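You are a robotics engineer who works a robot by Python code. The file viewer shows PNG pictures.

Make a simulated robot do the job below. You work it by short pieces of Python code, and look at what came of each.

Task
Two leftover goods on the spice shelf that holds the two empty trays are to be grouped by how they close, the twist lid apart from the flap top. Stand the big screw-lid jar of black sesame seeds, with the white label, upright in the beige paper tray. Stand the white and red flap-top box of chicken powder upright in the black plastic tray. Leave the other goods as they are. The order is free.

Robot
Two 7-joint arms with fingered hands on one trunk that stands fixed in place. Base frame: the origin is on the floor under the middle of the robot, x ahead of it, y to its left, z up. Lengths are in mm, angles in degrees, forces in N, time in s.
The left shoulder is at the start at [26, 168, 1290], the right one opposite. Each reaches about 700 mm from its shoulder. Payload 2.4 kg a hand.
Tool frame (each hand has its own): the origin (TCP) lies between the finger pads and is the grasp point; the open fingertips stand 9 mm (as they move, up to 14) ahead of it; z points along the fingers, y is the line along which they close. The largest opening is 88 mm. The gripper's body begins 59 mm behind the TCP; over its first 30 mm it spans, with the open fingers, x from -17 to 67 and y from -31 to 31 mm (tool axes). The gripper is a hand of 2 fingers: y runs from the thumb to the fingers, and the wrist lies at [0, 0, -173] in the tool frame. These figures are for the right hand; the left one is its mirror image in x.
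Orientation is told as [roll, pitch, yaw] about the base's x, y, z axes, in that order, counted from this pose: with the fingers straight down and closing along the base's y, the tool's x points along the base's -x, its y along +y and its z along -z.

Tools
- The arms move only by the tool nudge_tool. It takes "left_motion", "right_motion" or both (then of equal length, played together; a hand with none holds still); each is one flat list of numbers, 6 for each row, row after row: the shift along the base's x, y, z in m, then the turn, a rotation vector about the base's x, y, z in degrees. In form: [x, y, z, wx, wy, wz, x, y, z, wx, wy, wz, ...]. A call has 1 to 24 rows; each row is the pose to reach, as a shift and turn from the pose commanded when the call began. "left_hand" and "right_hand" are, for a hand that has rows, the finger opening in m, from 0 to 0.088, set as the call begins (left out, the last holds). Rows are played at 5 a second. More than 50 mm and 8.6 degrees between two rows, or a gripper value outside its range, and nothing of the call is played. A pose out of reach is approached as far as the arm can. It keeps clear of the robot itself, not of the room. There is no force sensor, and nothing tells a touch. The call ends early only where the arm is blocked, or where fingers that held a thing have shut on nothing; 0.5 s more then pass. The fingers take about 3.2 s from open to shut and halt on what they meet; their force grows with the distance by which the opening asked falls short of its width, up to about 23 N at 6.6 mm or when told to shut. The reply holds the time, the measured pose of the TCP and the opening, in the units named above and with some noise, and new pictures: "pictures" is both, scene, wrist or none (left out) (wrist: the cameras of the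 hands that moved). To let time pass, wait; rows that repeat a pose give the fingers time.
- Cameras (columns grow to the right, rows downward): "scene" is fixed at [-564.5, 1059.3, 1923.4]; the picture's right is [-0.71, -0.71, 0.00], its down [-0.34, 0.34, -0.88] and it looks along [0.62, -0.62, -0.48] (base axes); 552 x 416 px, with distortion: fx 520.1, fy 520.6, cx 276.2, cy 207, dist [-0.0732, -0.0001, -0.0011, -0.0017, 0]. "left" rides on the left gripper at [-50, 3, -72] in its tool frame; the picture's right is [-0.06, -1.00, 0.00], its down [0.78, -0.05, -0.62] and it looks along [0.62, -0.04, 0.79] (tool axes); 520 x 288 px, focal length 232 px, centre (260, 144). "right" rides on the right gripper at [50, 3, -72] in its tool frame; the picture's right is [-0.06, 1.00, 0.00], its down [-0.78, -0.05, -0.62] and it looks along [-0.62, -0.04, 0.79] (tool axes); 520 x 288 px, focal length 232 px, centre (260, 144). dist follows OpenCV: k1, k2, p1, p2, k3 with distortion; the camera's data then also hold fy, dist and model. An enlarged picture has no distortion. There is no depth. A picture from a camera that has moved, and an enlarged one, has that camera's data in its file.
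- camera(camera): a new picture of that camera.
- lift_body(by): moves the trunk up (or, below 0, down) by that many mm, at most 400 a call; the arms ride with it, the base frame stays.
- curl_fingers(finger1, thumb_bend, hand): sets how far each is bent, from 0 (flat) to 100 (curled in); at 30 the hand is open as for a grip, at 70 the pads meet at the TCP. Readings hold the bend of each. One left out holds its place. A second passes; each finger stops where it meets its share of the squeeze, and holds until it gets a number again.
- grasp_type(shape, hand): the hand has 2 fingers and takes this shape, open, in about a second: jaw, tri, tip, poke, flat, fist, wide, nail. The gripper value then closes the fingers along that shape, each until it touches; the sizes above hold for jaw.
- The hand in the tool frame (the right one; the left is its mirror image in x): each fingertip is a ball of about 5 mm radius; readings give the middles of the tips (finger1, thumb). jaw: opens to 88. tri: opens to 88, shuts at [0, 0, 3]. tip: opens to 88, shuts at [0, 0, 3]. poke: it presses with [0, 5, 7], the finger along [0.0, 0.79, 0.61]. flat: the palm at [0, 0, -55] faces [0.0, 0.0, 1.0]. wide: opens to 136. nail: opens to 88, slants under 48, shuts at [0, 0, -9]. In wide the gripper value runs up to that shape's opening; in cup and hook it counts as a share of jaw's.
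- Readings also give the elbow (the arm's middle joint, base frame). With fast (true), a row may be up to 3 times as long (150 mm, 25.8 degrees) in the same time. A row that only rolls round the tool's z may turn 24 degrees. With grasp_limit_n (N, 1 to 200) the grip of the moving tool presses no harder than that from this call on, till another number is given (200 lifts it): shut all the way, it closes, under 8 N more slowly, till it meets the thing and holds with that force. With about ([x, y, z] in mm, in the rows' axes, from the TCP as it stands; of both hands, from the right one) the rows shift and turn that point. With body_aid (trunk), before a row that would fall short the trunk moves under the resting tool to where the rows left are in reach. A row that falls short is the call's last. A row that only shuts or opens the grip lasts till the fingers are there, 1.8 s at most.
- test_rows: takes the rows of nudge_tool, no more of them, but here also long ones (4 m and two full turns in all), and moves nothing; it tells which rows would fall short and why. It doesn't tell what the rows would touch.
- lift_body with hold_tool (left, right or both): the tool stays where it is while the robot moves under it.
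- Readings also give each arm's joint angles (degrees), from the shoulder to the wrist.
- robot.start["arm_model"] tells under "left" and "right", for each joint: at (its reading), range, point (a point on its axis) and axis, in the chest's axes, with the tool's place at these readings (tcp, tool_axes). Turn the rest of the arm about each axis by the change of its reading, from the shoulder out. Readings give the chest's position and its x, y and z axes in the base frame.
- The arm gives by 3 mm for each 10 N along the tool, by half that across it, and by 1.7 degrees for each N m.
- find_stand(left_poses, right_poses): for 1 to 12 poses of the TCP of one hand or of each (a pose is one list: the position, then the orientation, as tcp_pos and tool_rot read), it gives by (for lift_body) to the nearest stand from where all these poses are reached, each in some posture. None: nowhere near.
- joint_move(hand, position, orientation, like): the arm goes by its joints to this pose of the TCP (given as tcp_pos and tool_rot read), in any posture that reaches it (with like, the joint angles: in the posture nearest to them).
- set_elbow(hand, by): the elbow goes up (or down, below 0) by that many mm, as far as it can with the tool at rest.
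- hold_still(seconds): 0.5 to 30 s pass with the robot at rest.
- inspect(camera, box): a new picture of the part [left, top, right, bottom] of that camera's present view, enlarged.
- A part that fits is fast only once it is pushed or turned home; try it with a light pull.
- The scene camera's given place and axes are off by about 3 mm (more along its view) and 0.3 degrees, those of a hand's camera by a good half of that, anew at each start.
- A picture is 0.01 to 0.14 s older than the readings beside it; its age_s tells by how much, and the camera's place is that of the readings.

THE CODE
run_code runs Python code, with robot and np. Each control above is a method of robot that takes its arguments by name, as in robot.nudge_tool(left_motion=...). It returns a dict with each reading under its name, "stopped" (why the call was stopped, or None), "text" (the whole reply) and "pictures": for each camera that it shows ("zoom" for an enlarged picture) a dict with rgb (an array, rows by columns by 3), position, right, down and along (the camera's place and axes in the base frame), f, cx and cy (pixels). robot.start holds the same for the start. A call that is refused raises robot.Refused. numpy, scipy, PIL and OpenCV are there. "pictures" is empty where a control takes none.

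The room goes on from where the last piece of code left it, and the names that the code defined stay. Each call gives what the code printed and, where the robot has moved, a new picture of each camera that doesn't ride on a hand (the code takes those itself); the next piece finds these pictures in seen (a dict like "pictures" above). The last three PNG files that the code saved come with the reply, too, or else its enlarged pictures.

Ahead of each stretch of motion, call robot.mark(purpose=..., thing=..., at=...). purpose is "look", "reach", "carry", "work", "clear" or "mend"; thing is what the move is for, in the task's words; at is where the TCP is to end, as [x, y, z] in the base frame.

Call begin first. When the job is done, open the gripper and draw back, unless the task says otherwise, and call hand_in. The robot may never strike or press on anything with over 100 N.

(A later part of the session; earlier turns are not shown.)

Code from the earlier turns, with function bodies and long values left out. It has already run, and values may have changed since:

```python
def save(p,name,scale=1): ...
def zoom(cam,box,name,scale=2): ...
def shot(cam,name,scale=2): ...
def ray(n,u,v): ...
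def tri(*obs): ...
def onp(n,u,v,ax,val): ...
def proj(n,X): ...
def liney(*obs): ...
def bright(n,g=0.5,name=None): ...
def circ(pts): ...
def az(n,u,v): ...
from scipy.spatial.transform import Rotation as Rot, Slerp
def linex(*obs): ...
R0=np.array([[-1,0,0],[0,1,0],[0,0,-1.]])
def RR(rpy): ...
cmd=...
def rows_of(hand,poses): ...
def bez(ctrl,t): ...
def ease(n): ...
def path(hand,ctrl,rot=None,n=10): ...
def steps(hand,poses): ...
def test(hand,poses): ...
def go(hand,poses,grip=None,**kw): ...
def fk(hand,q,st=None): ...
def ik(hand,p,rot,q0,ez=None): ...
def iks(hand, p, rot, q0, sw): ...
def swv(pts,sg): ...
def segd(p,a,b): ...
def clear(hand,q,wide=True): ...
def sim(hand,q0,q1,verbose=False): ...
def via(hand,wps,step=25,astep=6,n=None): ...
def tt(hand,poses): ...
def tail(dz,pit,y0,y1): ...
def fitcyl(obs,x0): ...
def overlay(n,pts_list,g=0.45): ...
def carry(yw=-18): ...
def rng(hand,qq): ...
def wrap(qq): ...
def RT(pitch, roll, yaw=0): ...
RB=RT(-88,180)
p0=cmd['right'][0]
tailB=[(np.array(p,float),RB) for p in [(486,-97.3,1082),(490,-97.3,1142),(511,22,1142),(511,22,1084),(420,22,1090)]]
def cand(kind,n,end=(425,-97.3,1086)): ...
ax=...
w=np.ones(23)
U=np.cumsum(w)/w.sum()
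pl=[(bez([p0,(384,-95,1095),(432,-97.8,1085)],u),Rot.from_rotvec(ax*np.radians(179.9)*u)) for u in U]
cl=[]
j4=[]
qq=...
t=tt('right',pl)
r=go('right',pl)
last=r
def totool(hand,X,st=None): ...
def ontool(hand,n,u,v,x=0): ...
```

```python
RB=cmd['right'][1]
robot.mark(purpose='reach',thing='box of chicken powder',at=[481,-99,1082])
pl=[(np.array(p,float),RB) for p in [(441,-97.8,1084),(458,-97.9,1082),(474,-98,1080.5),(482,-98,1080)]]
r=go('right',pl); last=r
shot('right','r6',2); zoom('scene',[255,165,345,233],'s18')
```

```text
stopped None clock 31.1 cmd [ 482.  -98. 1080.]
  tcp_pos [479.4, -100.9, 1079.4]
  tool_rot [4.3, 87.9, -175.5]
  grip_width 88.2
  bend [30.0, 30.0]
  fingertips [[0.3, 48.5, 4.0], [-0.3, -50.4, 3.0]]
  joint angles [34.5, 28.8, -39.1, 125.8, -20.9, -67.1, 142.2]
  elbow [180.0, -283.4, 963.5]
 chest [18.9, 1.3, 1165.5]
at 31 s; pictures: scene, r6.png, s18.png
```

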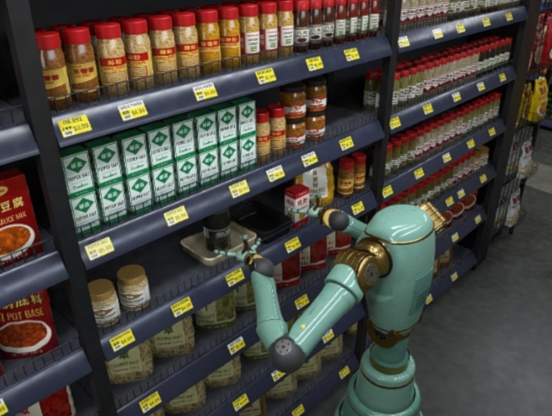

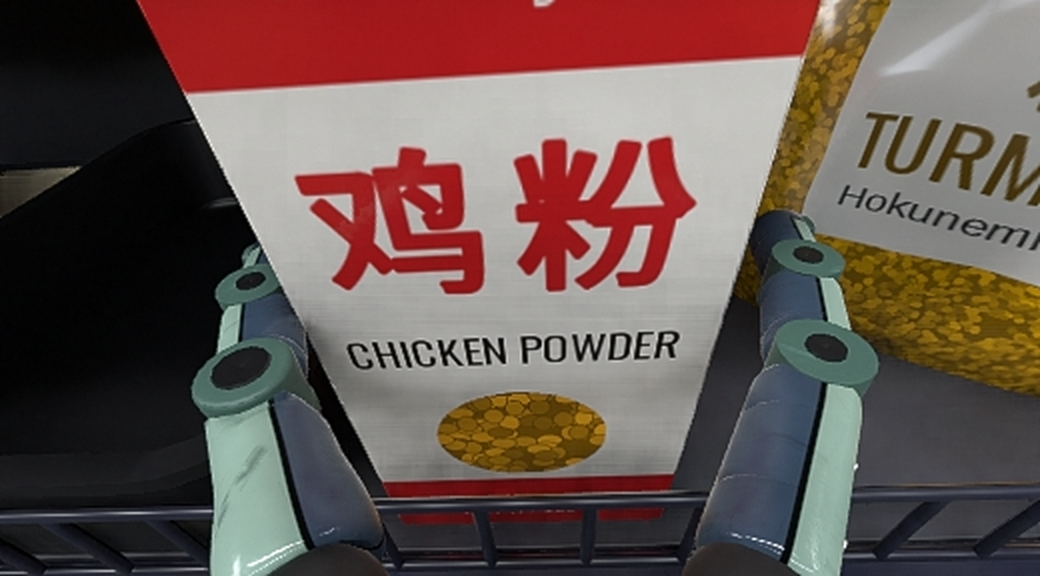

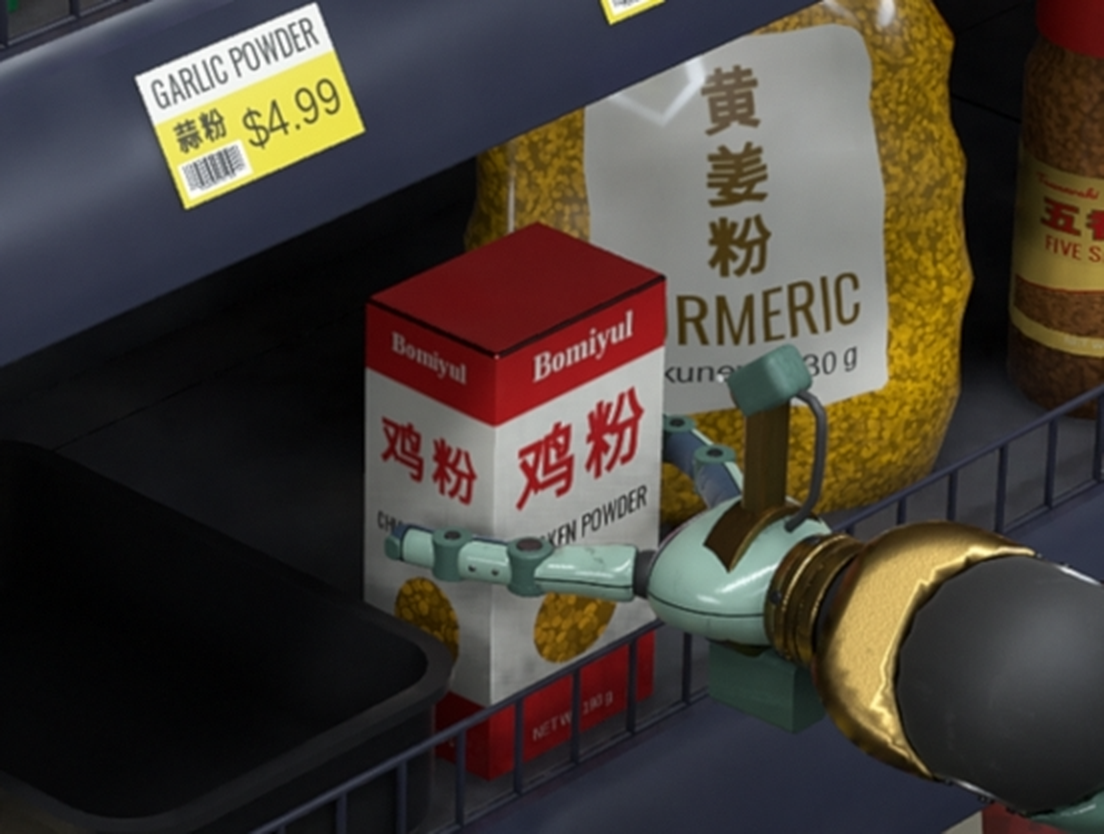

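```python
robot.mark(purpose='reach',thing='box of chicken powder',at=[481,-99,1080])
r=go('right',[cmd['right']],grip=0.0,grasp_limit_n=16); last=r
shot('right','r7',2); zoom('scene',[255,165,345,233],'s19')
```

```text
stopped None clock 33.0 cmd [ 482.  -98. 1080.]
  tcp_pos [480.8, -100.5, 1080.3]
  tool_rot [4.7, 87.9, -175.2]
  grip_width 65.5
  bend [43.0, 37.0]
  fingertips [[-0.3, 34.9, 3.1], [-0.4, -39.5, 5.5]]
  joint angles [34.6, 28.7, -39.2, 125.6, -20.9, -67.1, 142.2]
  elbow [180.0, -280.6, 963.0]
 chest [19.0, 1.2, 1165.5]
at 33 s; pictures: scene, r7.png, s19.png
```

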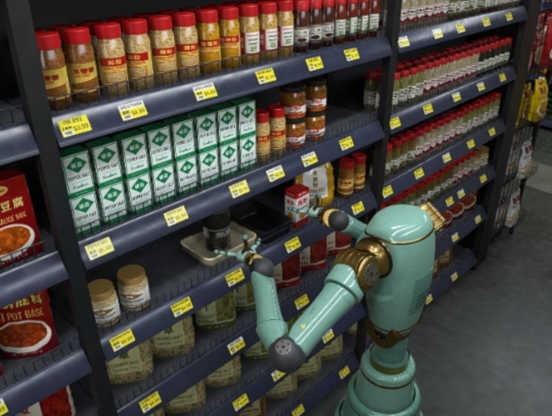

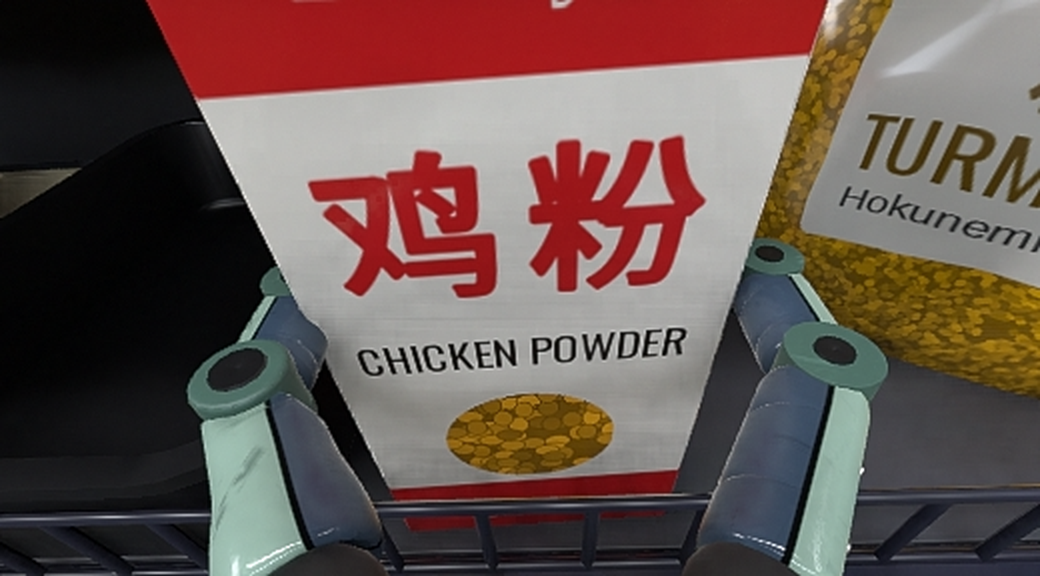

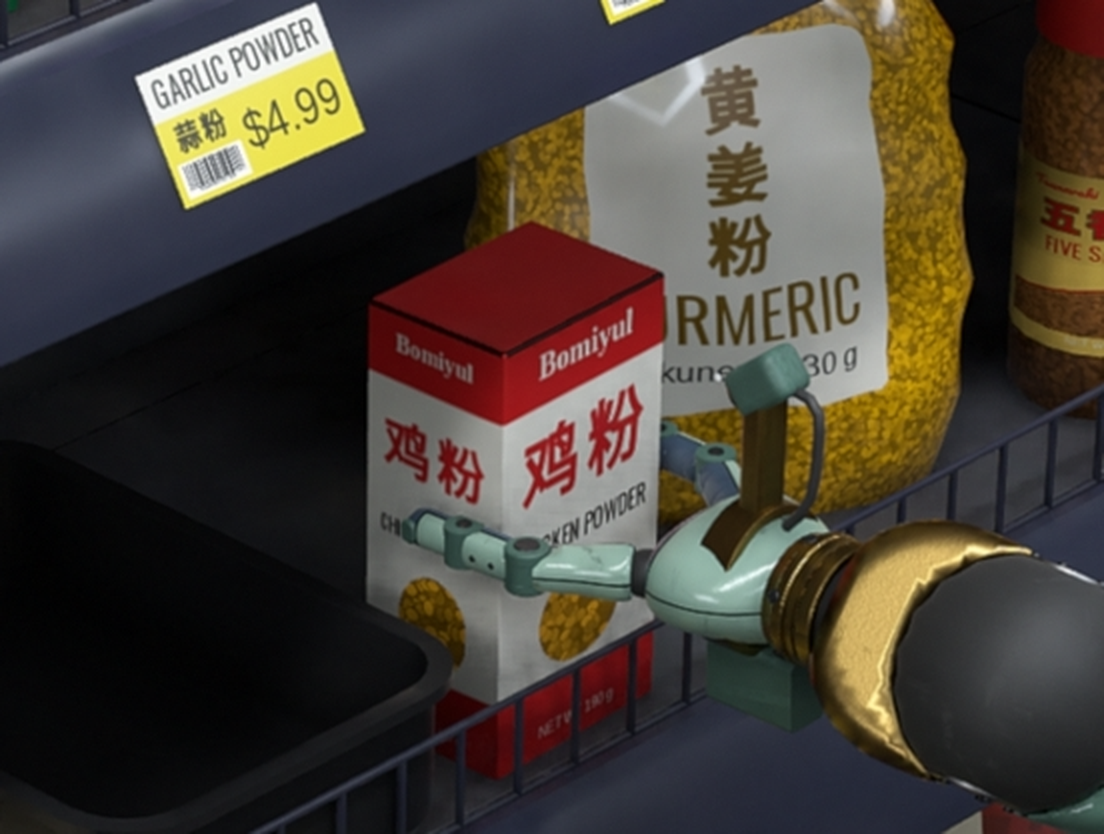

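```python
pts=[(482,-98,1087),(483,-98,1101),(485,-98,1117),(487,-97,1132),(490,-92,1143),(495,-78,1145),(500,-58,1145),(505,-36,1145),(508,-14,1145),(510,5,1145),(511,18,1141),(511,23,1130),(511,23,1116),(511,23,1106)]
pl=[(np.array(p,float),RB) for p in pts]
t=tt('right',pl+[(np.array([511,23,1082.]),RB),(np.array([410,23,1100.]),RB)]); print(t); assert t.startswith('every')
robot.mark(purpose='carry',thing='box of chicken powder',at=[510,21,1083])
r=go('right',pl); last=r
print([l for l in r['text'].split('\n') if 'reach' in l])
shot('right','r8',2); zoom('scene',[225,175,325,250],'s20'); bright('s20',0.55)
```

```text
every row is in reach
stopped None clock 36.3 cmd [ 511.   23. 1106.]
  tcp_pos [511.0, 22.3, 1107.9]
  tool_rot [5.7, 87.9, -174.2]
  grip_width 65.3
  bend [44.0, 37.0]
  fingertips [[-0.1, 34.5, 4.1], [0.2, -41.3, 4.6]]
  joint angles [49.7, 6.5, -51.4, 106.5, -29.1, -75.1, 143.2]
  elbow [240.9, -174.8, 986.7]
 chest [20.3, 1.5, 1166.1]
[]
at 36 s; pictures: scene, r8.png, s20.png, s20b.png
```

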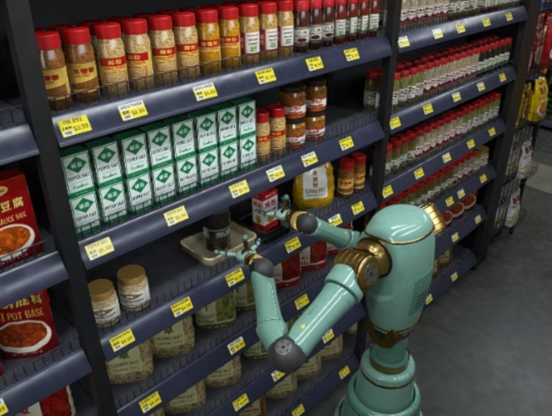

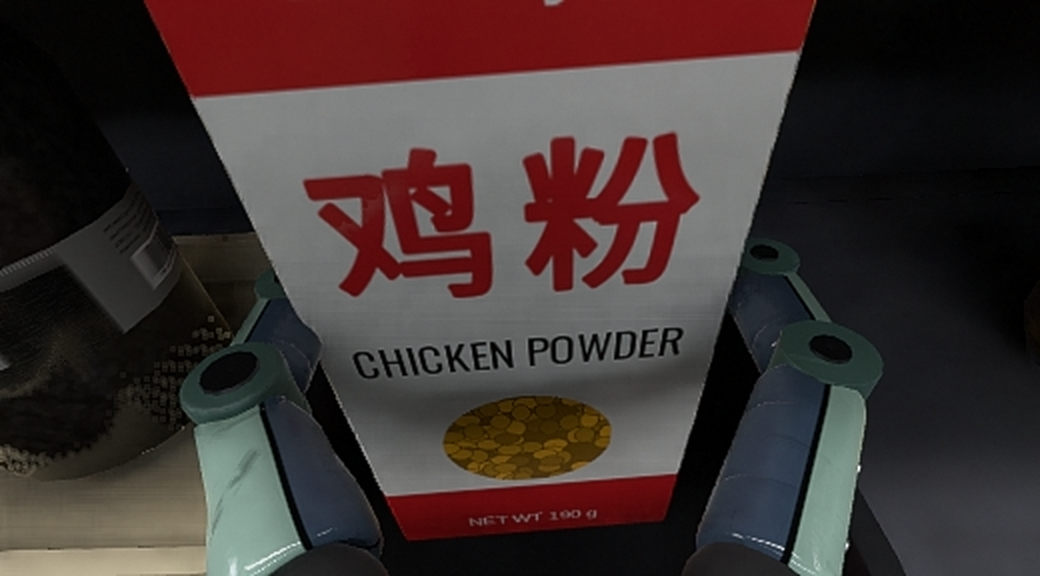

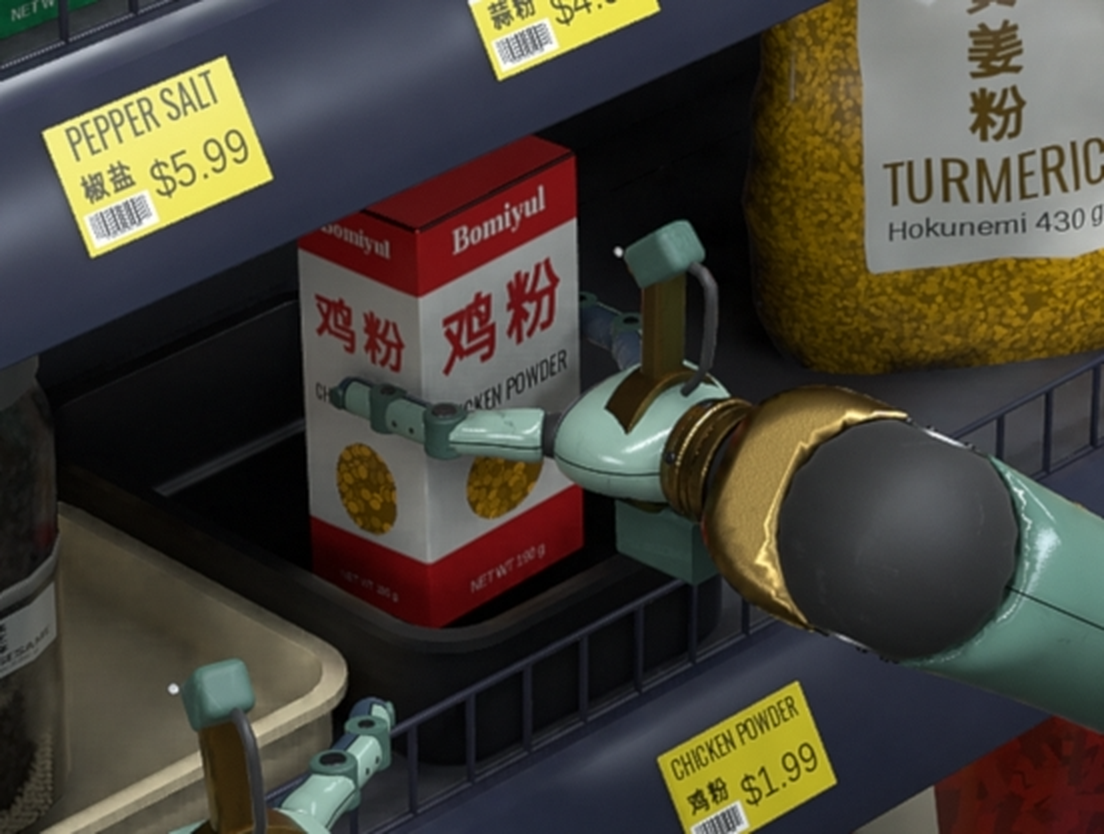

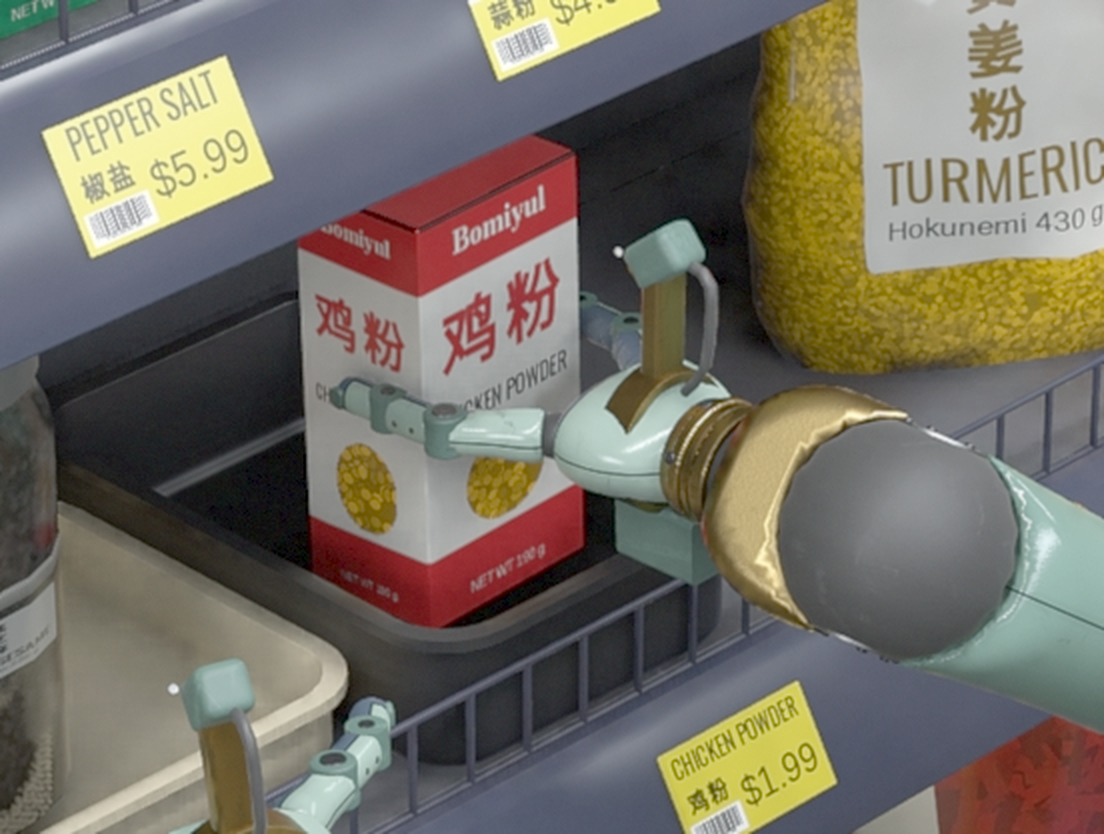

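```python
print(tri(('s20',420,297),('r8',191,98)),tri(('s20',428,564),('r8',385,497)),tri(('s20',577,218),('r8',802,50)),tri(('s20',583,547),('r8',665,520)))
RP=Rot.from_euler('y',-1,degrees=True)*RB
robot.mark(purpose='carry',thing='box of chicken powder',at=[510,22,1082])
r=go('right',[(np.array([510,23,z]),RP) for z in (1098,1089,1084,1081.5)]); last=r
shot('right','r9',2); zoom('scene',[225,175,325,250],'s21'); bright('s21',0.55)
```

```text
(array([ 493.8,   57.3, 1142.6]), [1.2, 1.2]) (array([ 492.5,   57.1, 1052.3]), [0.4, 0.4]) (array([ 494. ,   -8.5, 1143.9]), [1.3, 1.3]) (array([ 496.8,  -12.8, 1026.7]), [0.1, 0.1])
stopped None clock 37.4 cmd [ 510.    23.  1081.5]
  tcp_pos [508.6, 21.4, 1082.9]
  tool_rot [11.7, 89.0, -168.2]
  grip_width 65.3
  bend [44.0, 37.0]
  fingertips [[-0.1, 34.5, 4.1], [0.2, -41.3, 4.6]]
  joint angles [46.2, 7.4, -52.6, 105.3, -33.5, -71.5, 146.6]
  elbow [230.9, -179.5, 977.1]
 chest [19.8, 1.4, 1166.2]
at 37 s; pictures: scene, r9.png, s21.png, s21b.png
```

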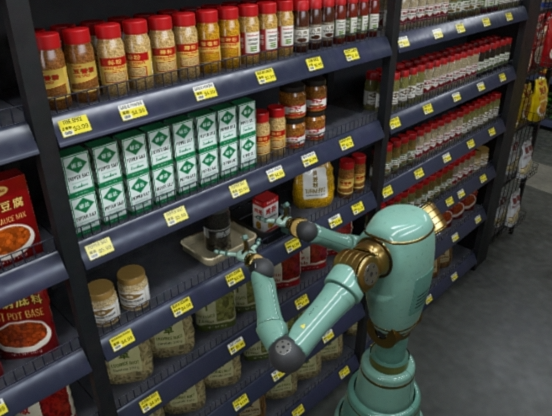

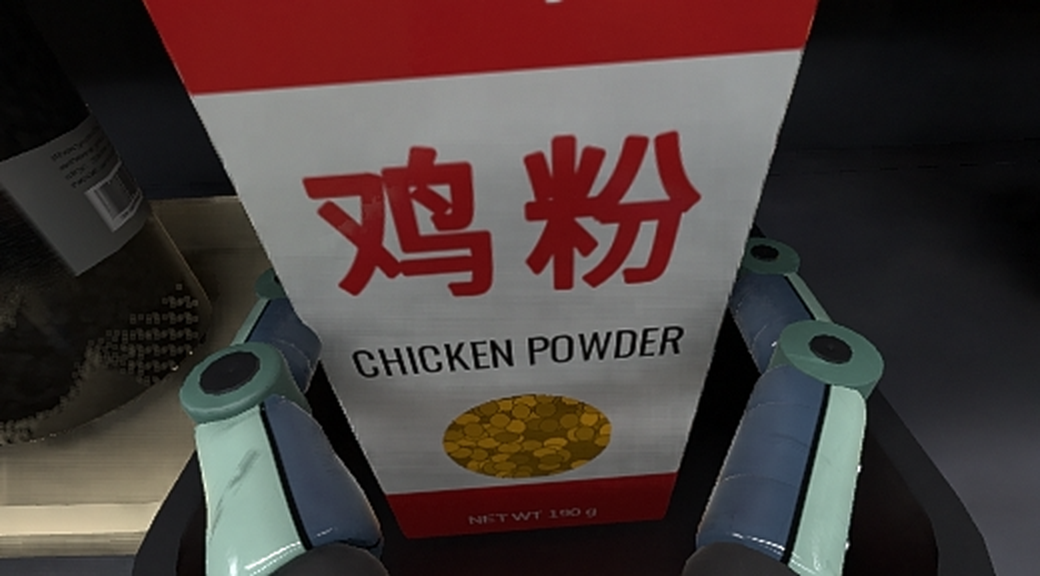

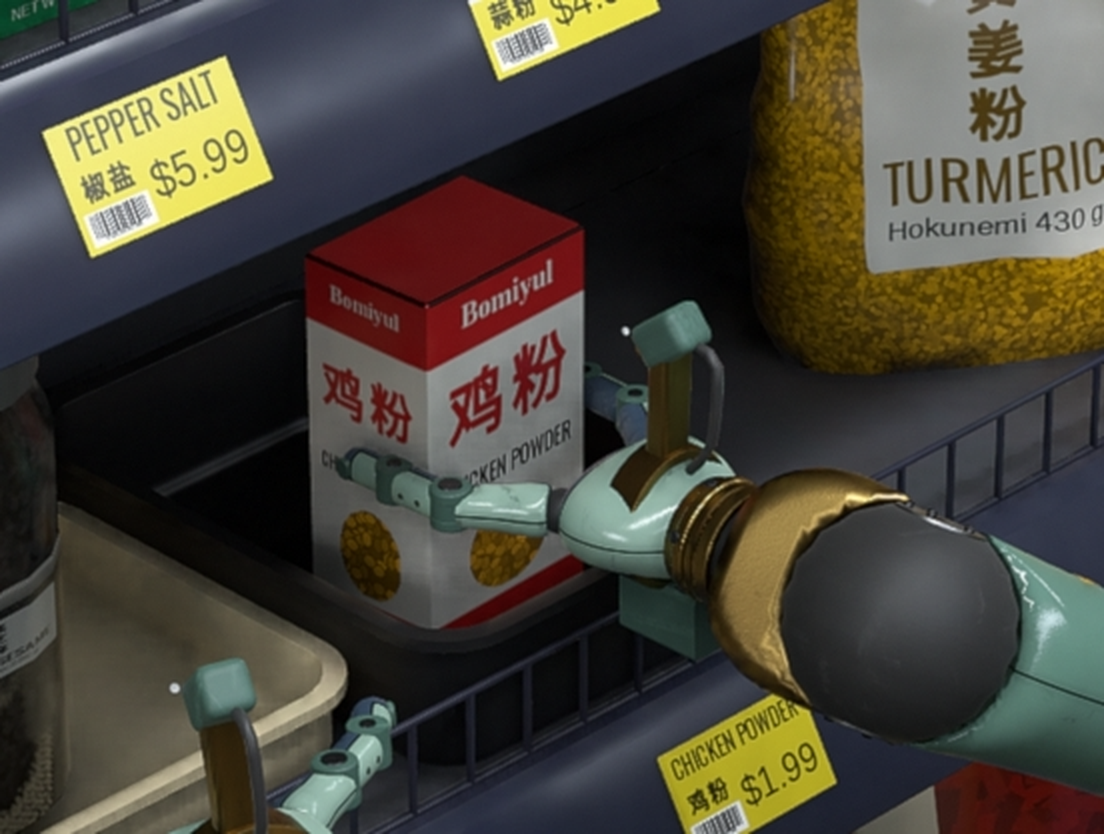

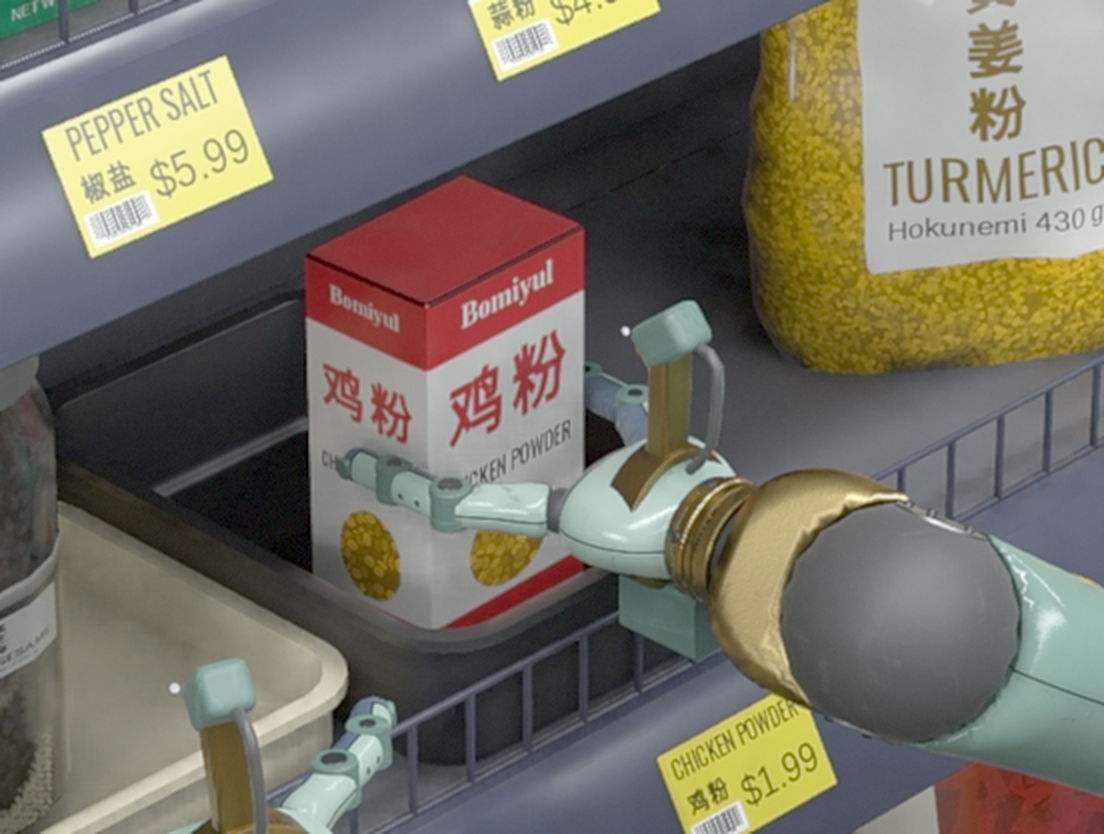

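```python
robot.mark(purpose='clear',thing='box of chicken powder',at=[395,15,1105])
r=go('right',[cmd['right']],grip=0.088); last=r
assert r['right_grip_width']>84 and not r['stopped']
pl=[(np.array(p,float),RP) for p in [(500,23.5,1084),(480,24,1089),(455,23,1094),(430,20,1099),(407,17,1103),(395,15,1105)]]
t=tt('right',pl); print(t); assert t.startswith('every')
r=go('right',pl); last=r
shot('right','r10',2); bright('r10',0.55); zoom('scene',[175,160,375,310],'s22'); zoom('scene',[0,0,552,416],'s23')
```

```text
stopped None clock 38.6 cmd [ 510.    23.  1081.5]
  tcp_pos [508.6, 21.4, 1081.7]
  tool_rot [15.5, 88.9, -164.2]
  grip_width 87.5
  bend [30.0, 27.0]
  fingertips [[-0.5, 48.7, 2.3], [0.3, -51.3, 3.4]]
  joint angles [46.1, 7.5, -52.6, 105.4, -33.5, -71.5, 146.6]
  elbow [231.6, -182.5, 976.4]
 chest [20.0, 1.5, 1166.2]
every row is in reach
stopped None clock 40.1 cmd [ 395.   15. 1105.]
  tcp_pos [394.8, 12.0, 1105.8]
  tool_rot [15.0, 89.0, -164.8]
  grip_width 86.8
  bend [30.0, 31.0]
  fingertips [[-0.5, 48.7, 2.3], [0.2, -49.4, 3.2]]
  joint angles [39.2, 8.3, -59.5, 132.3, -40.4, -92.0, 136.5]
  elbow [204.5, -180.8, 952.9]
 chest [19.9, 1.5, 1165.0]
at 40 s; pictures: scene, r10b.png, s22.png, s23.png
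```

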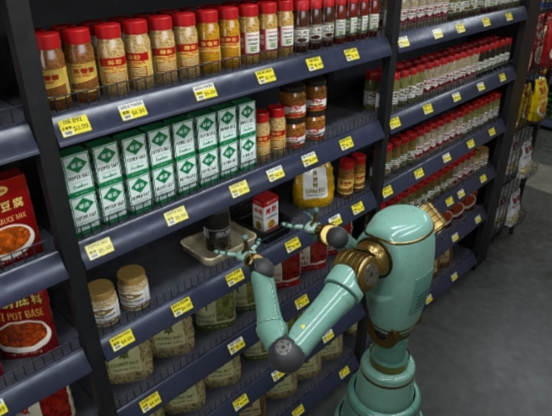

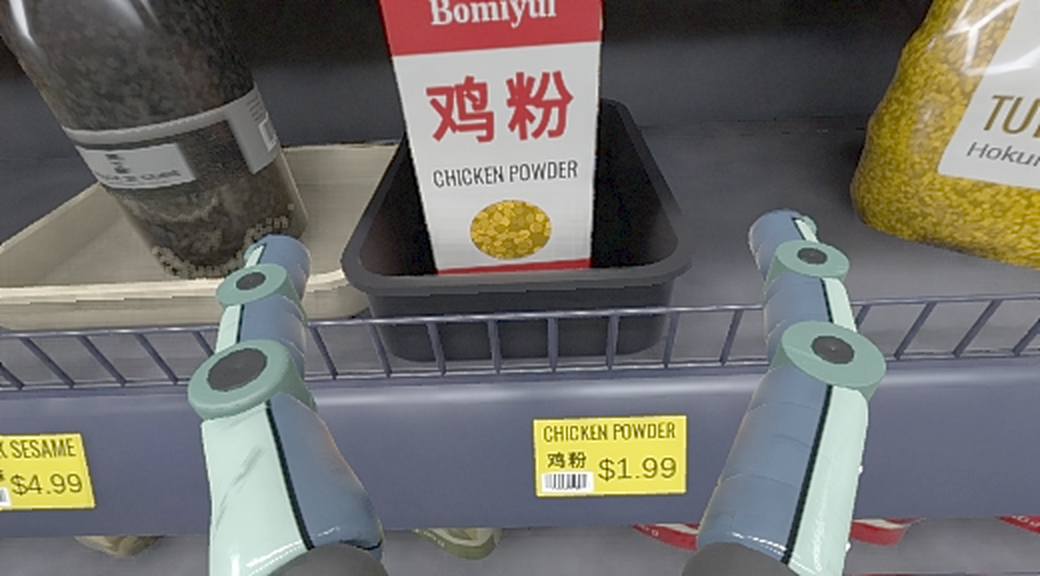

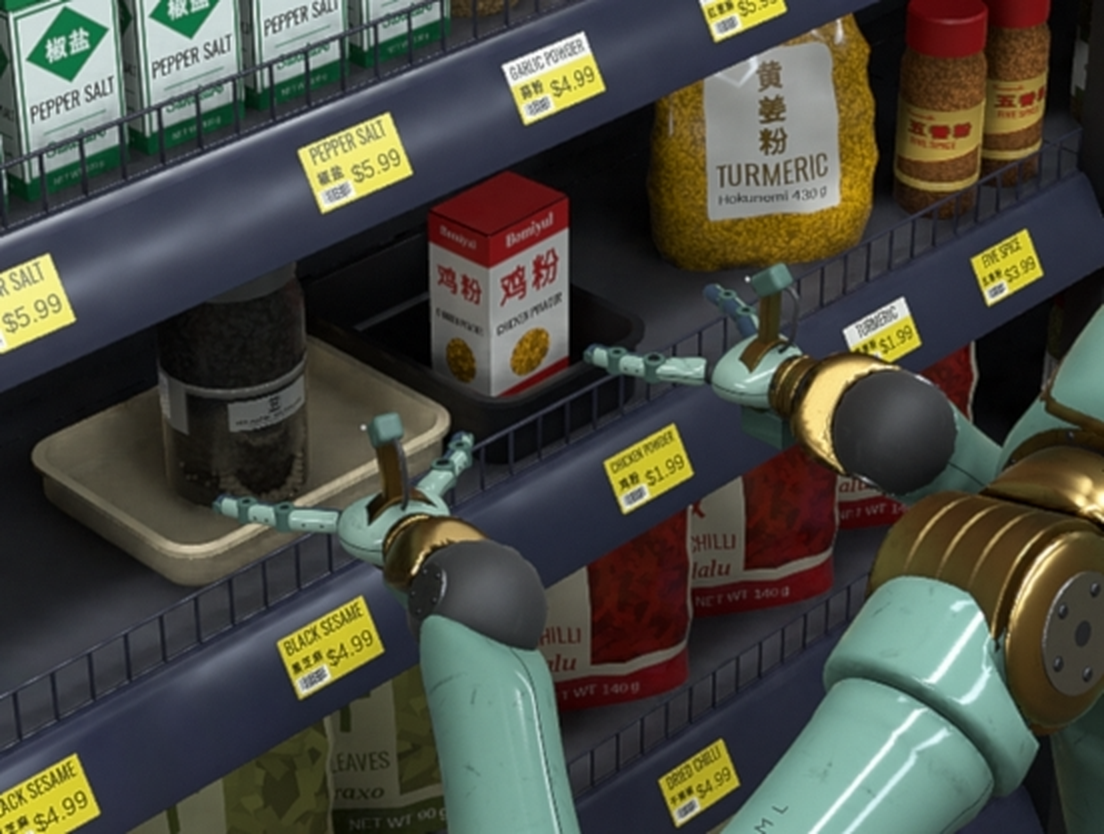

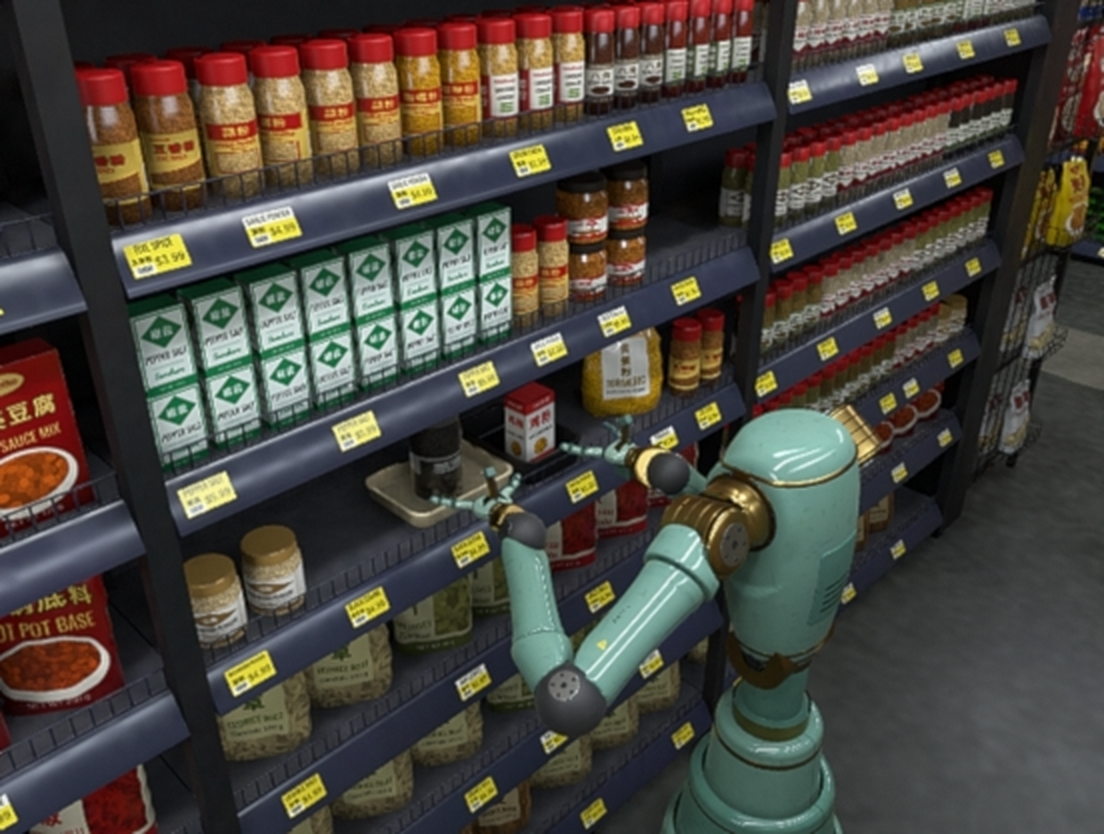

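Request:
hand_in()

```text
Handed in.
```

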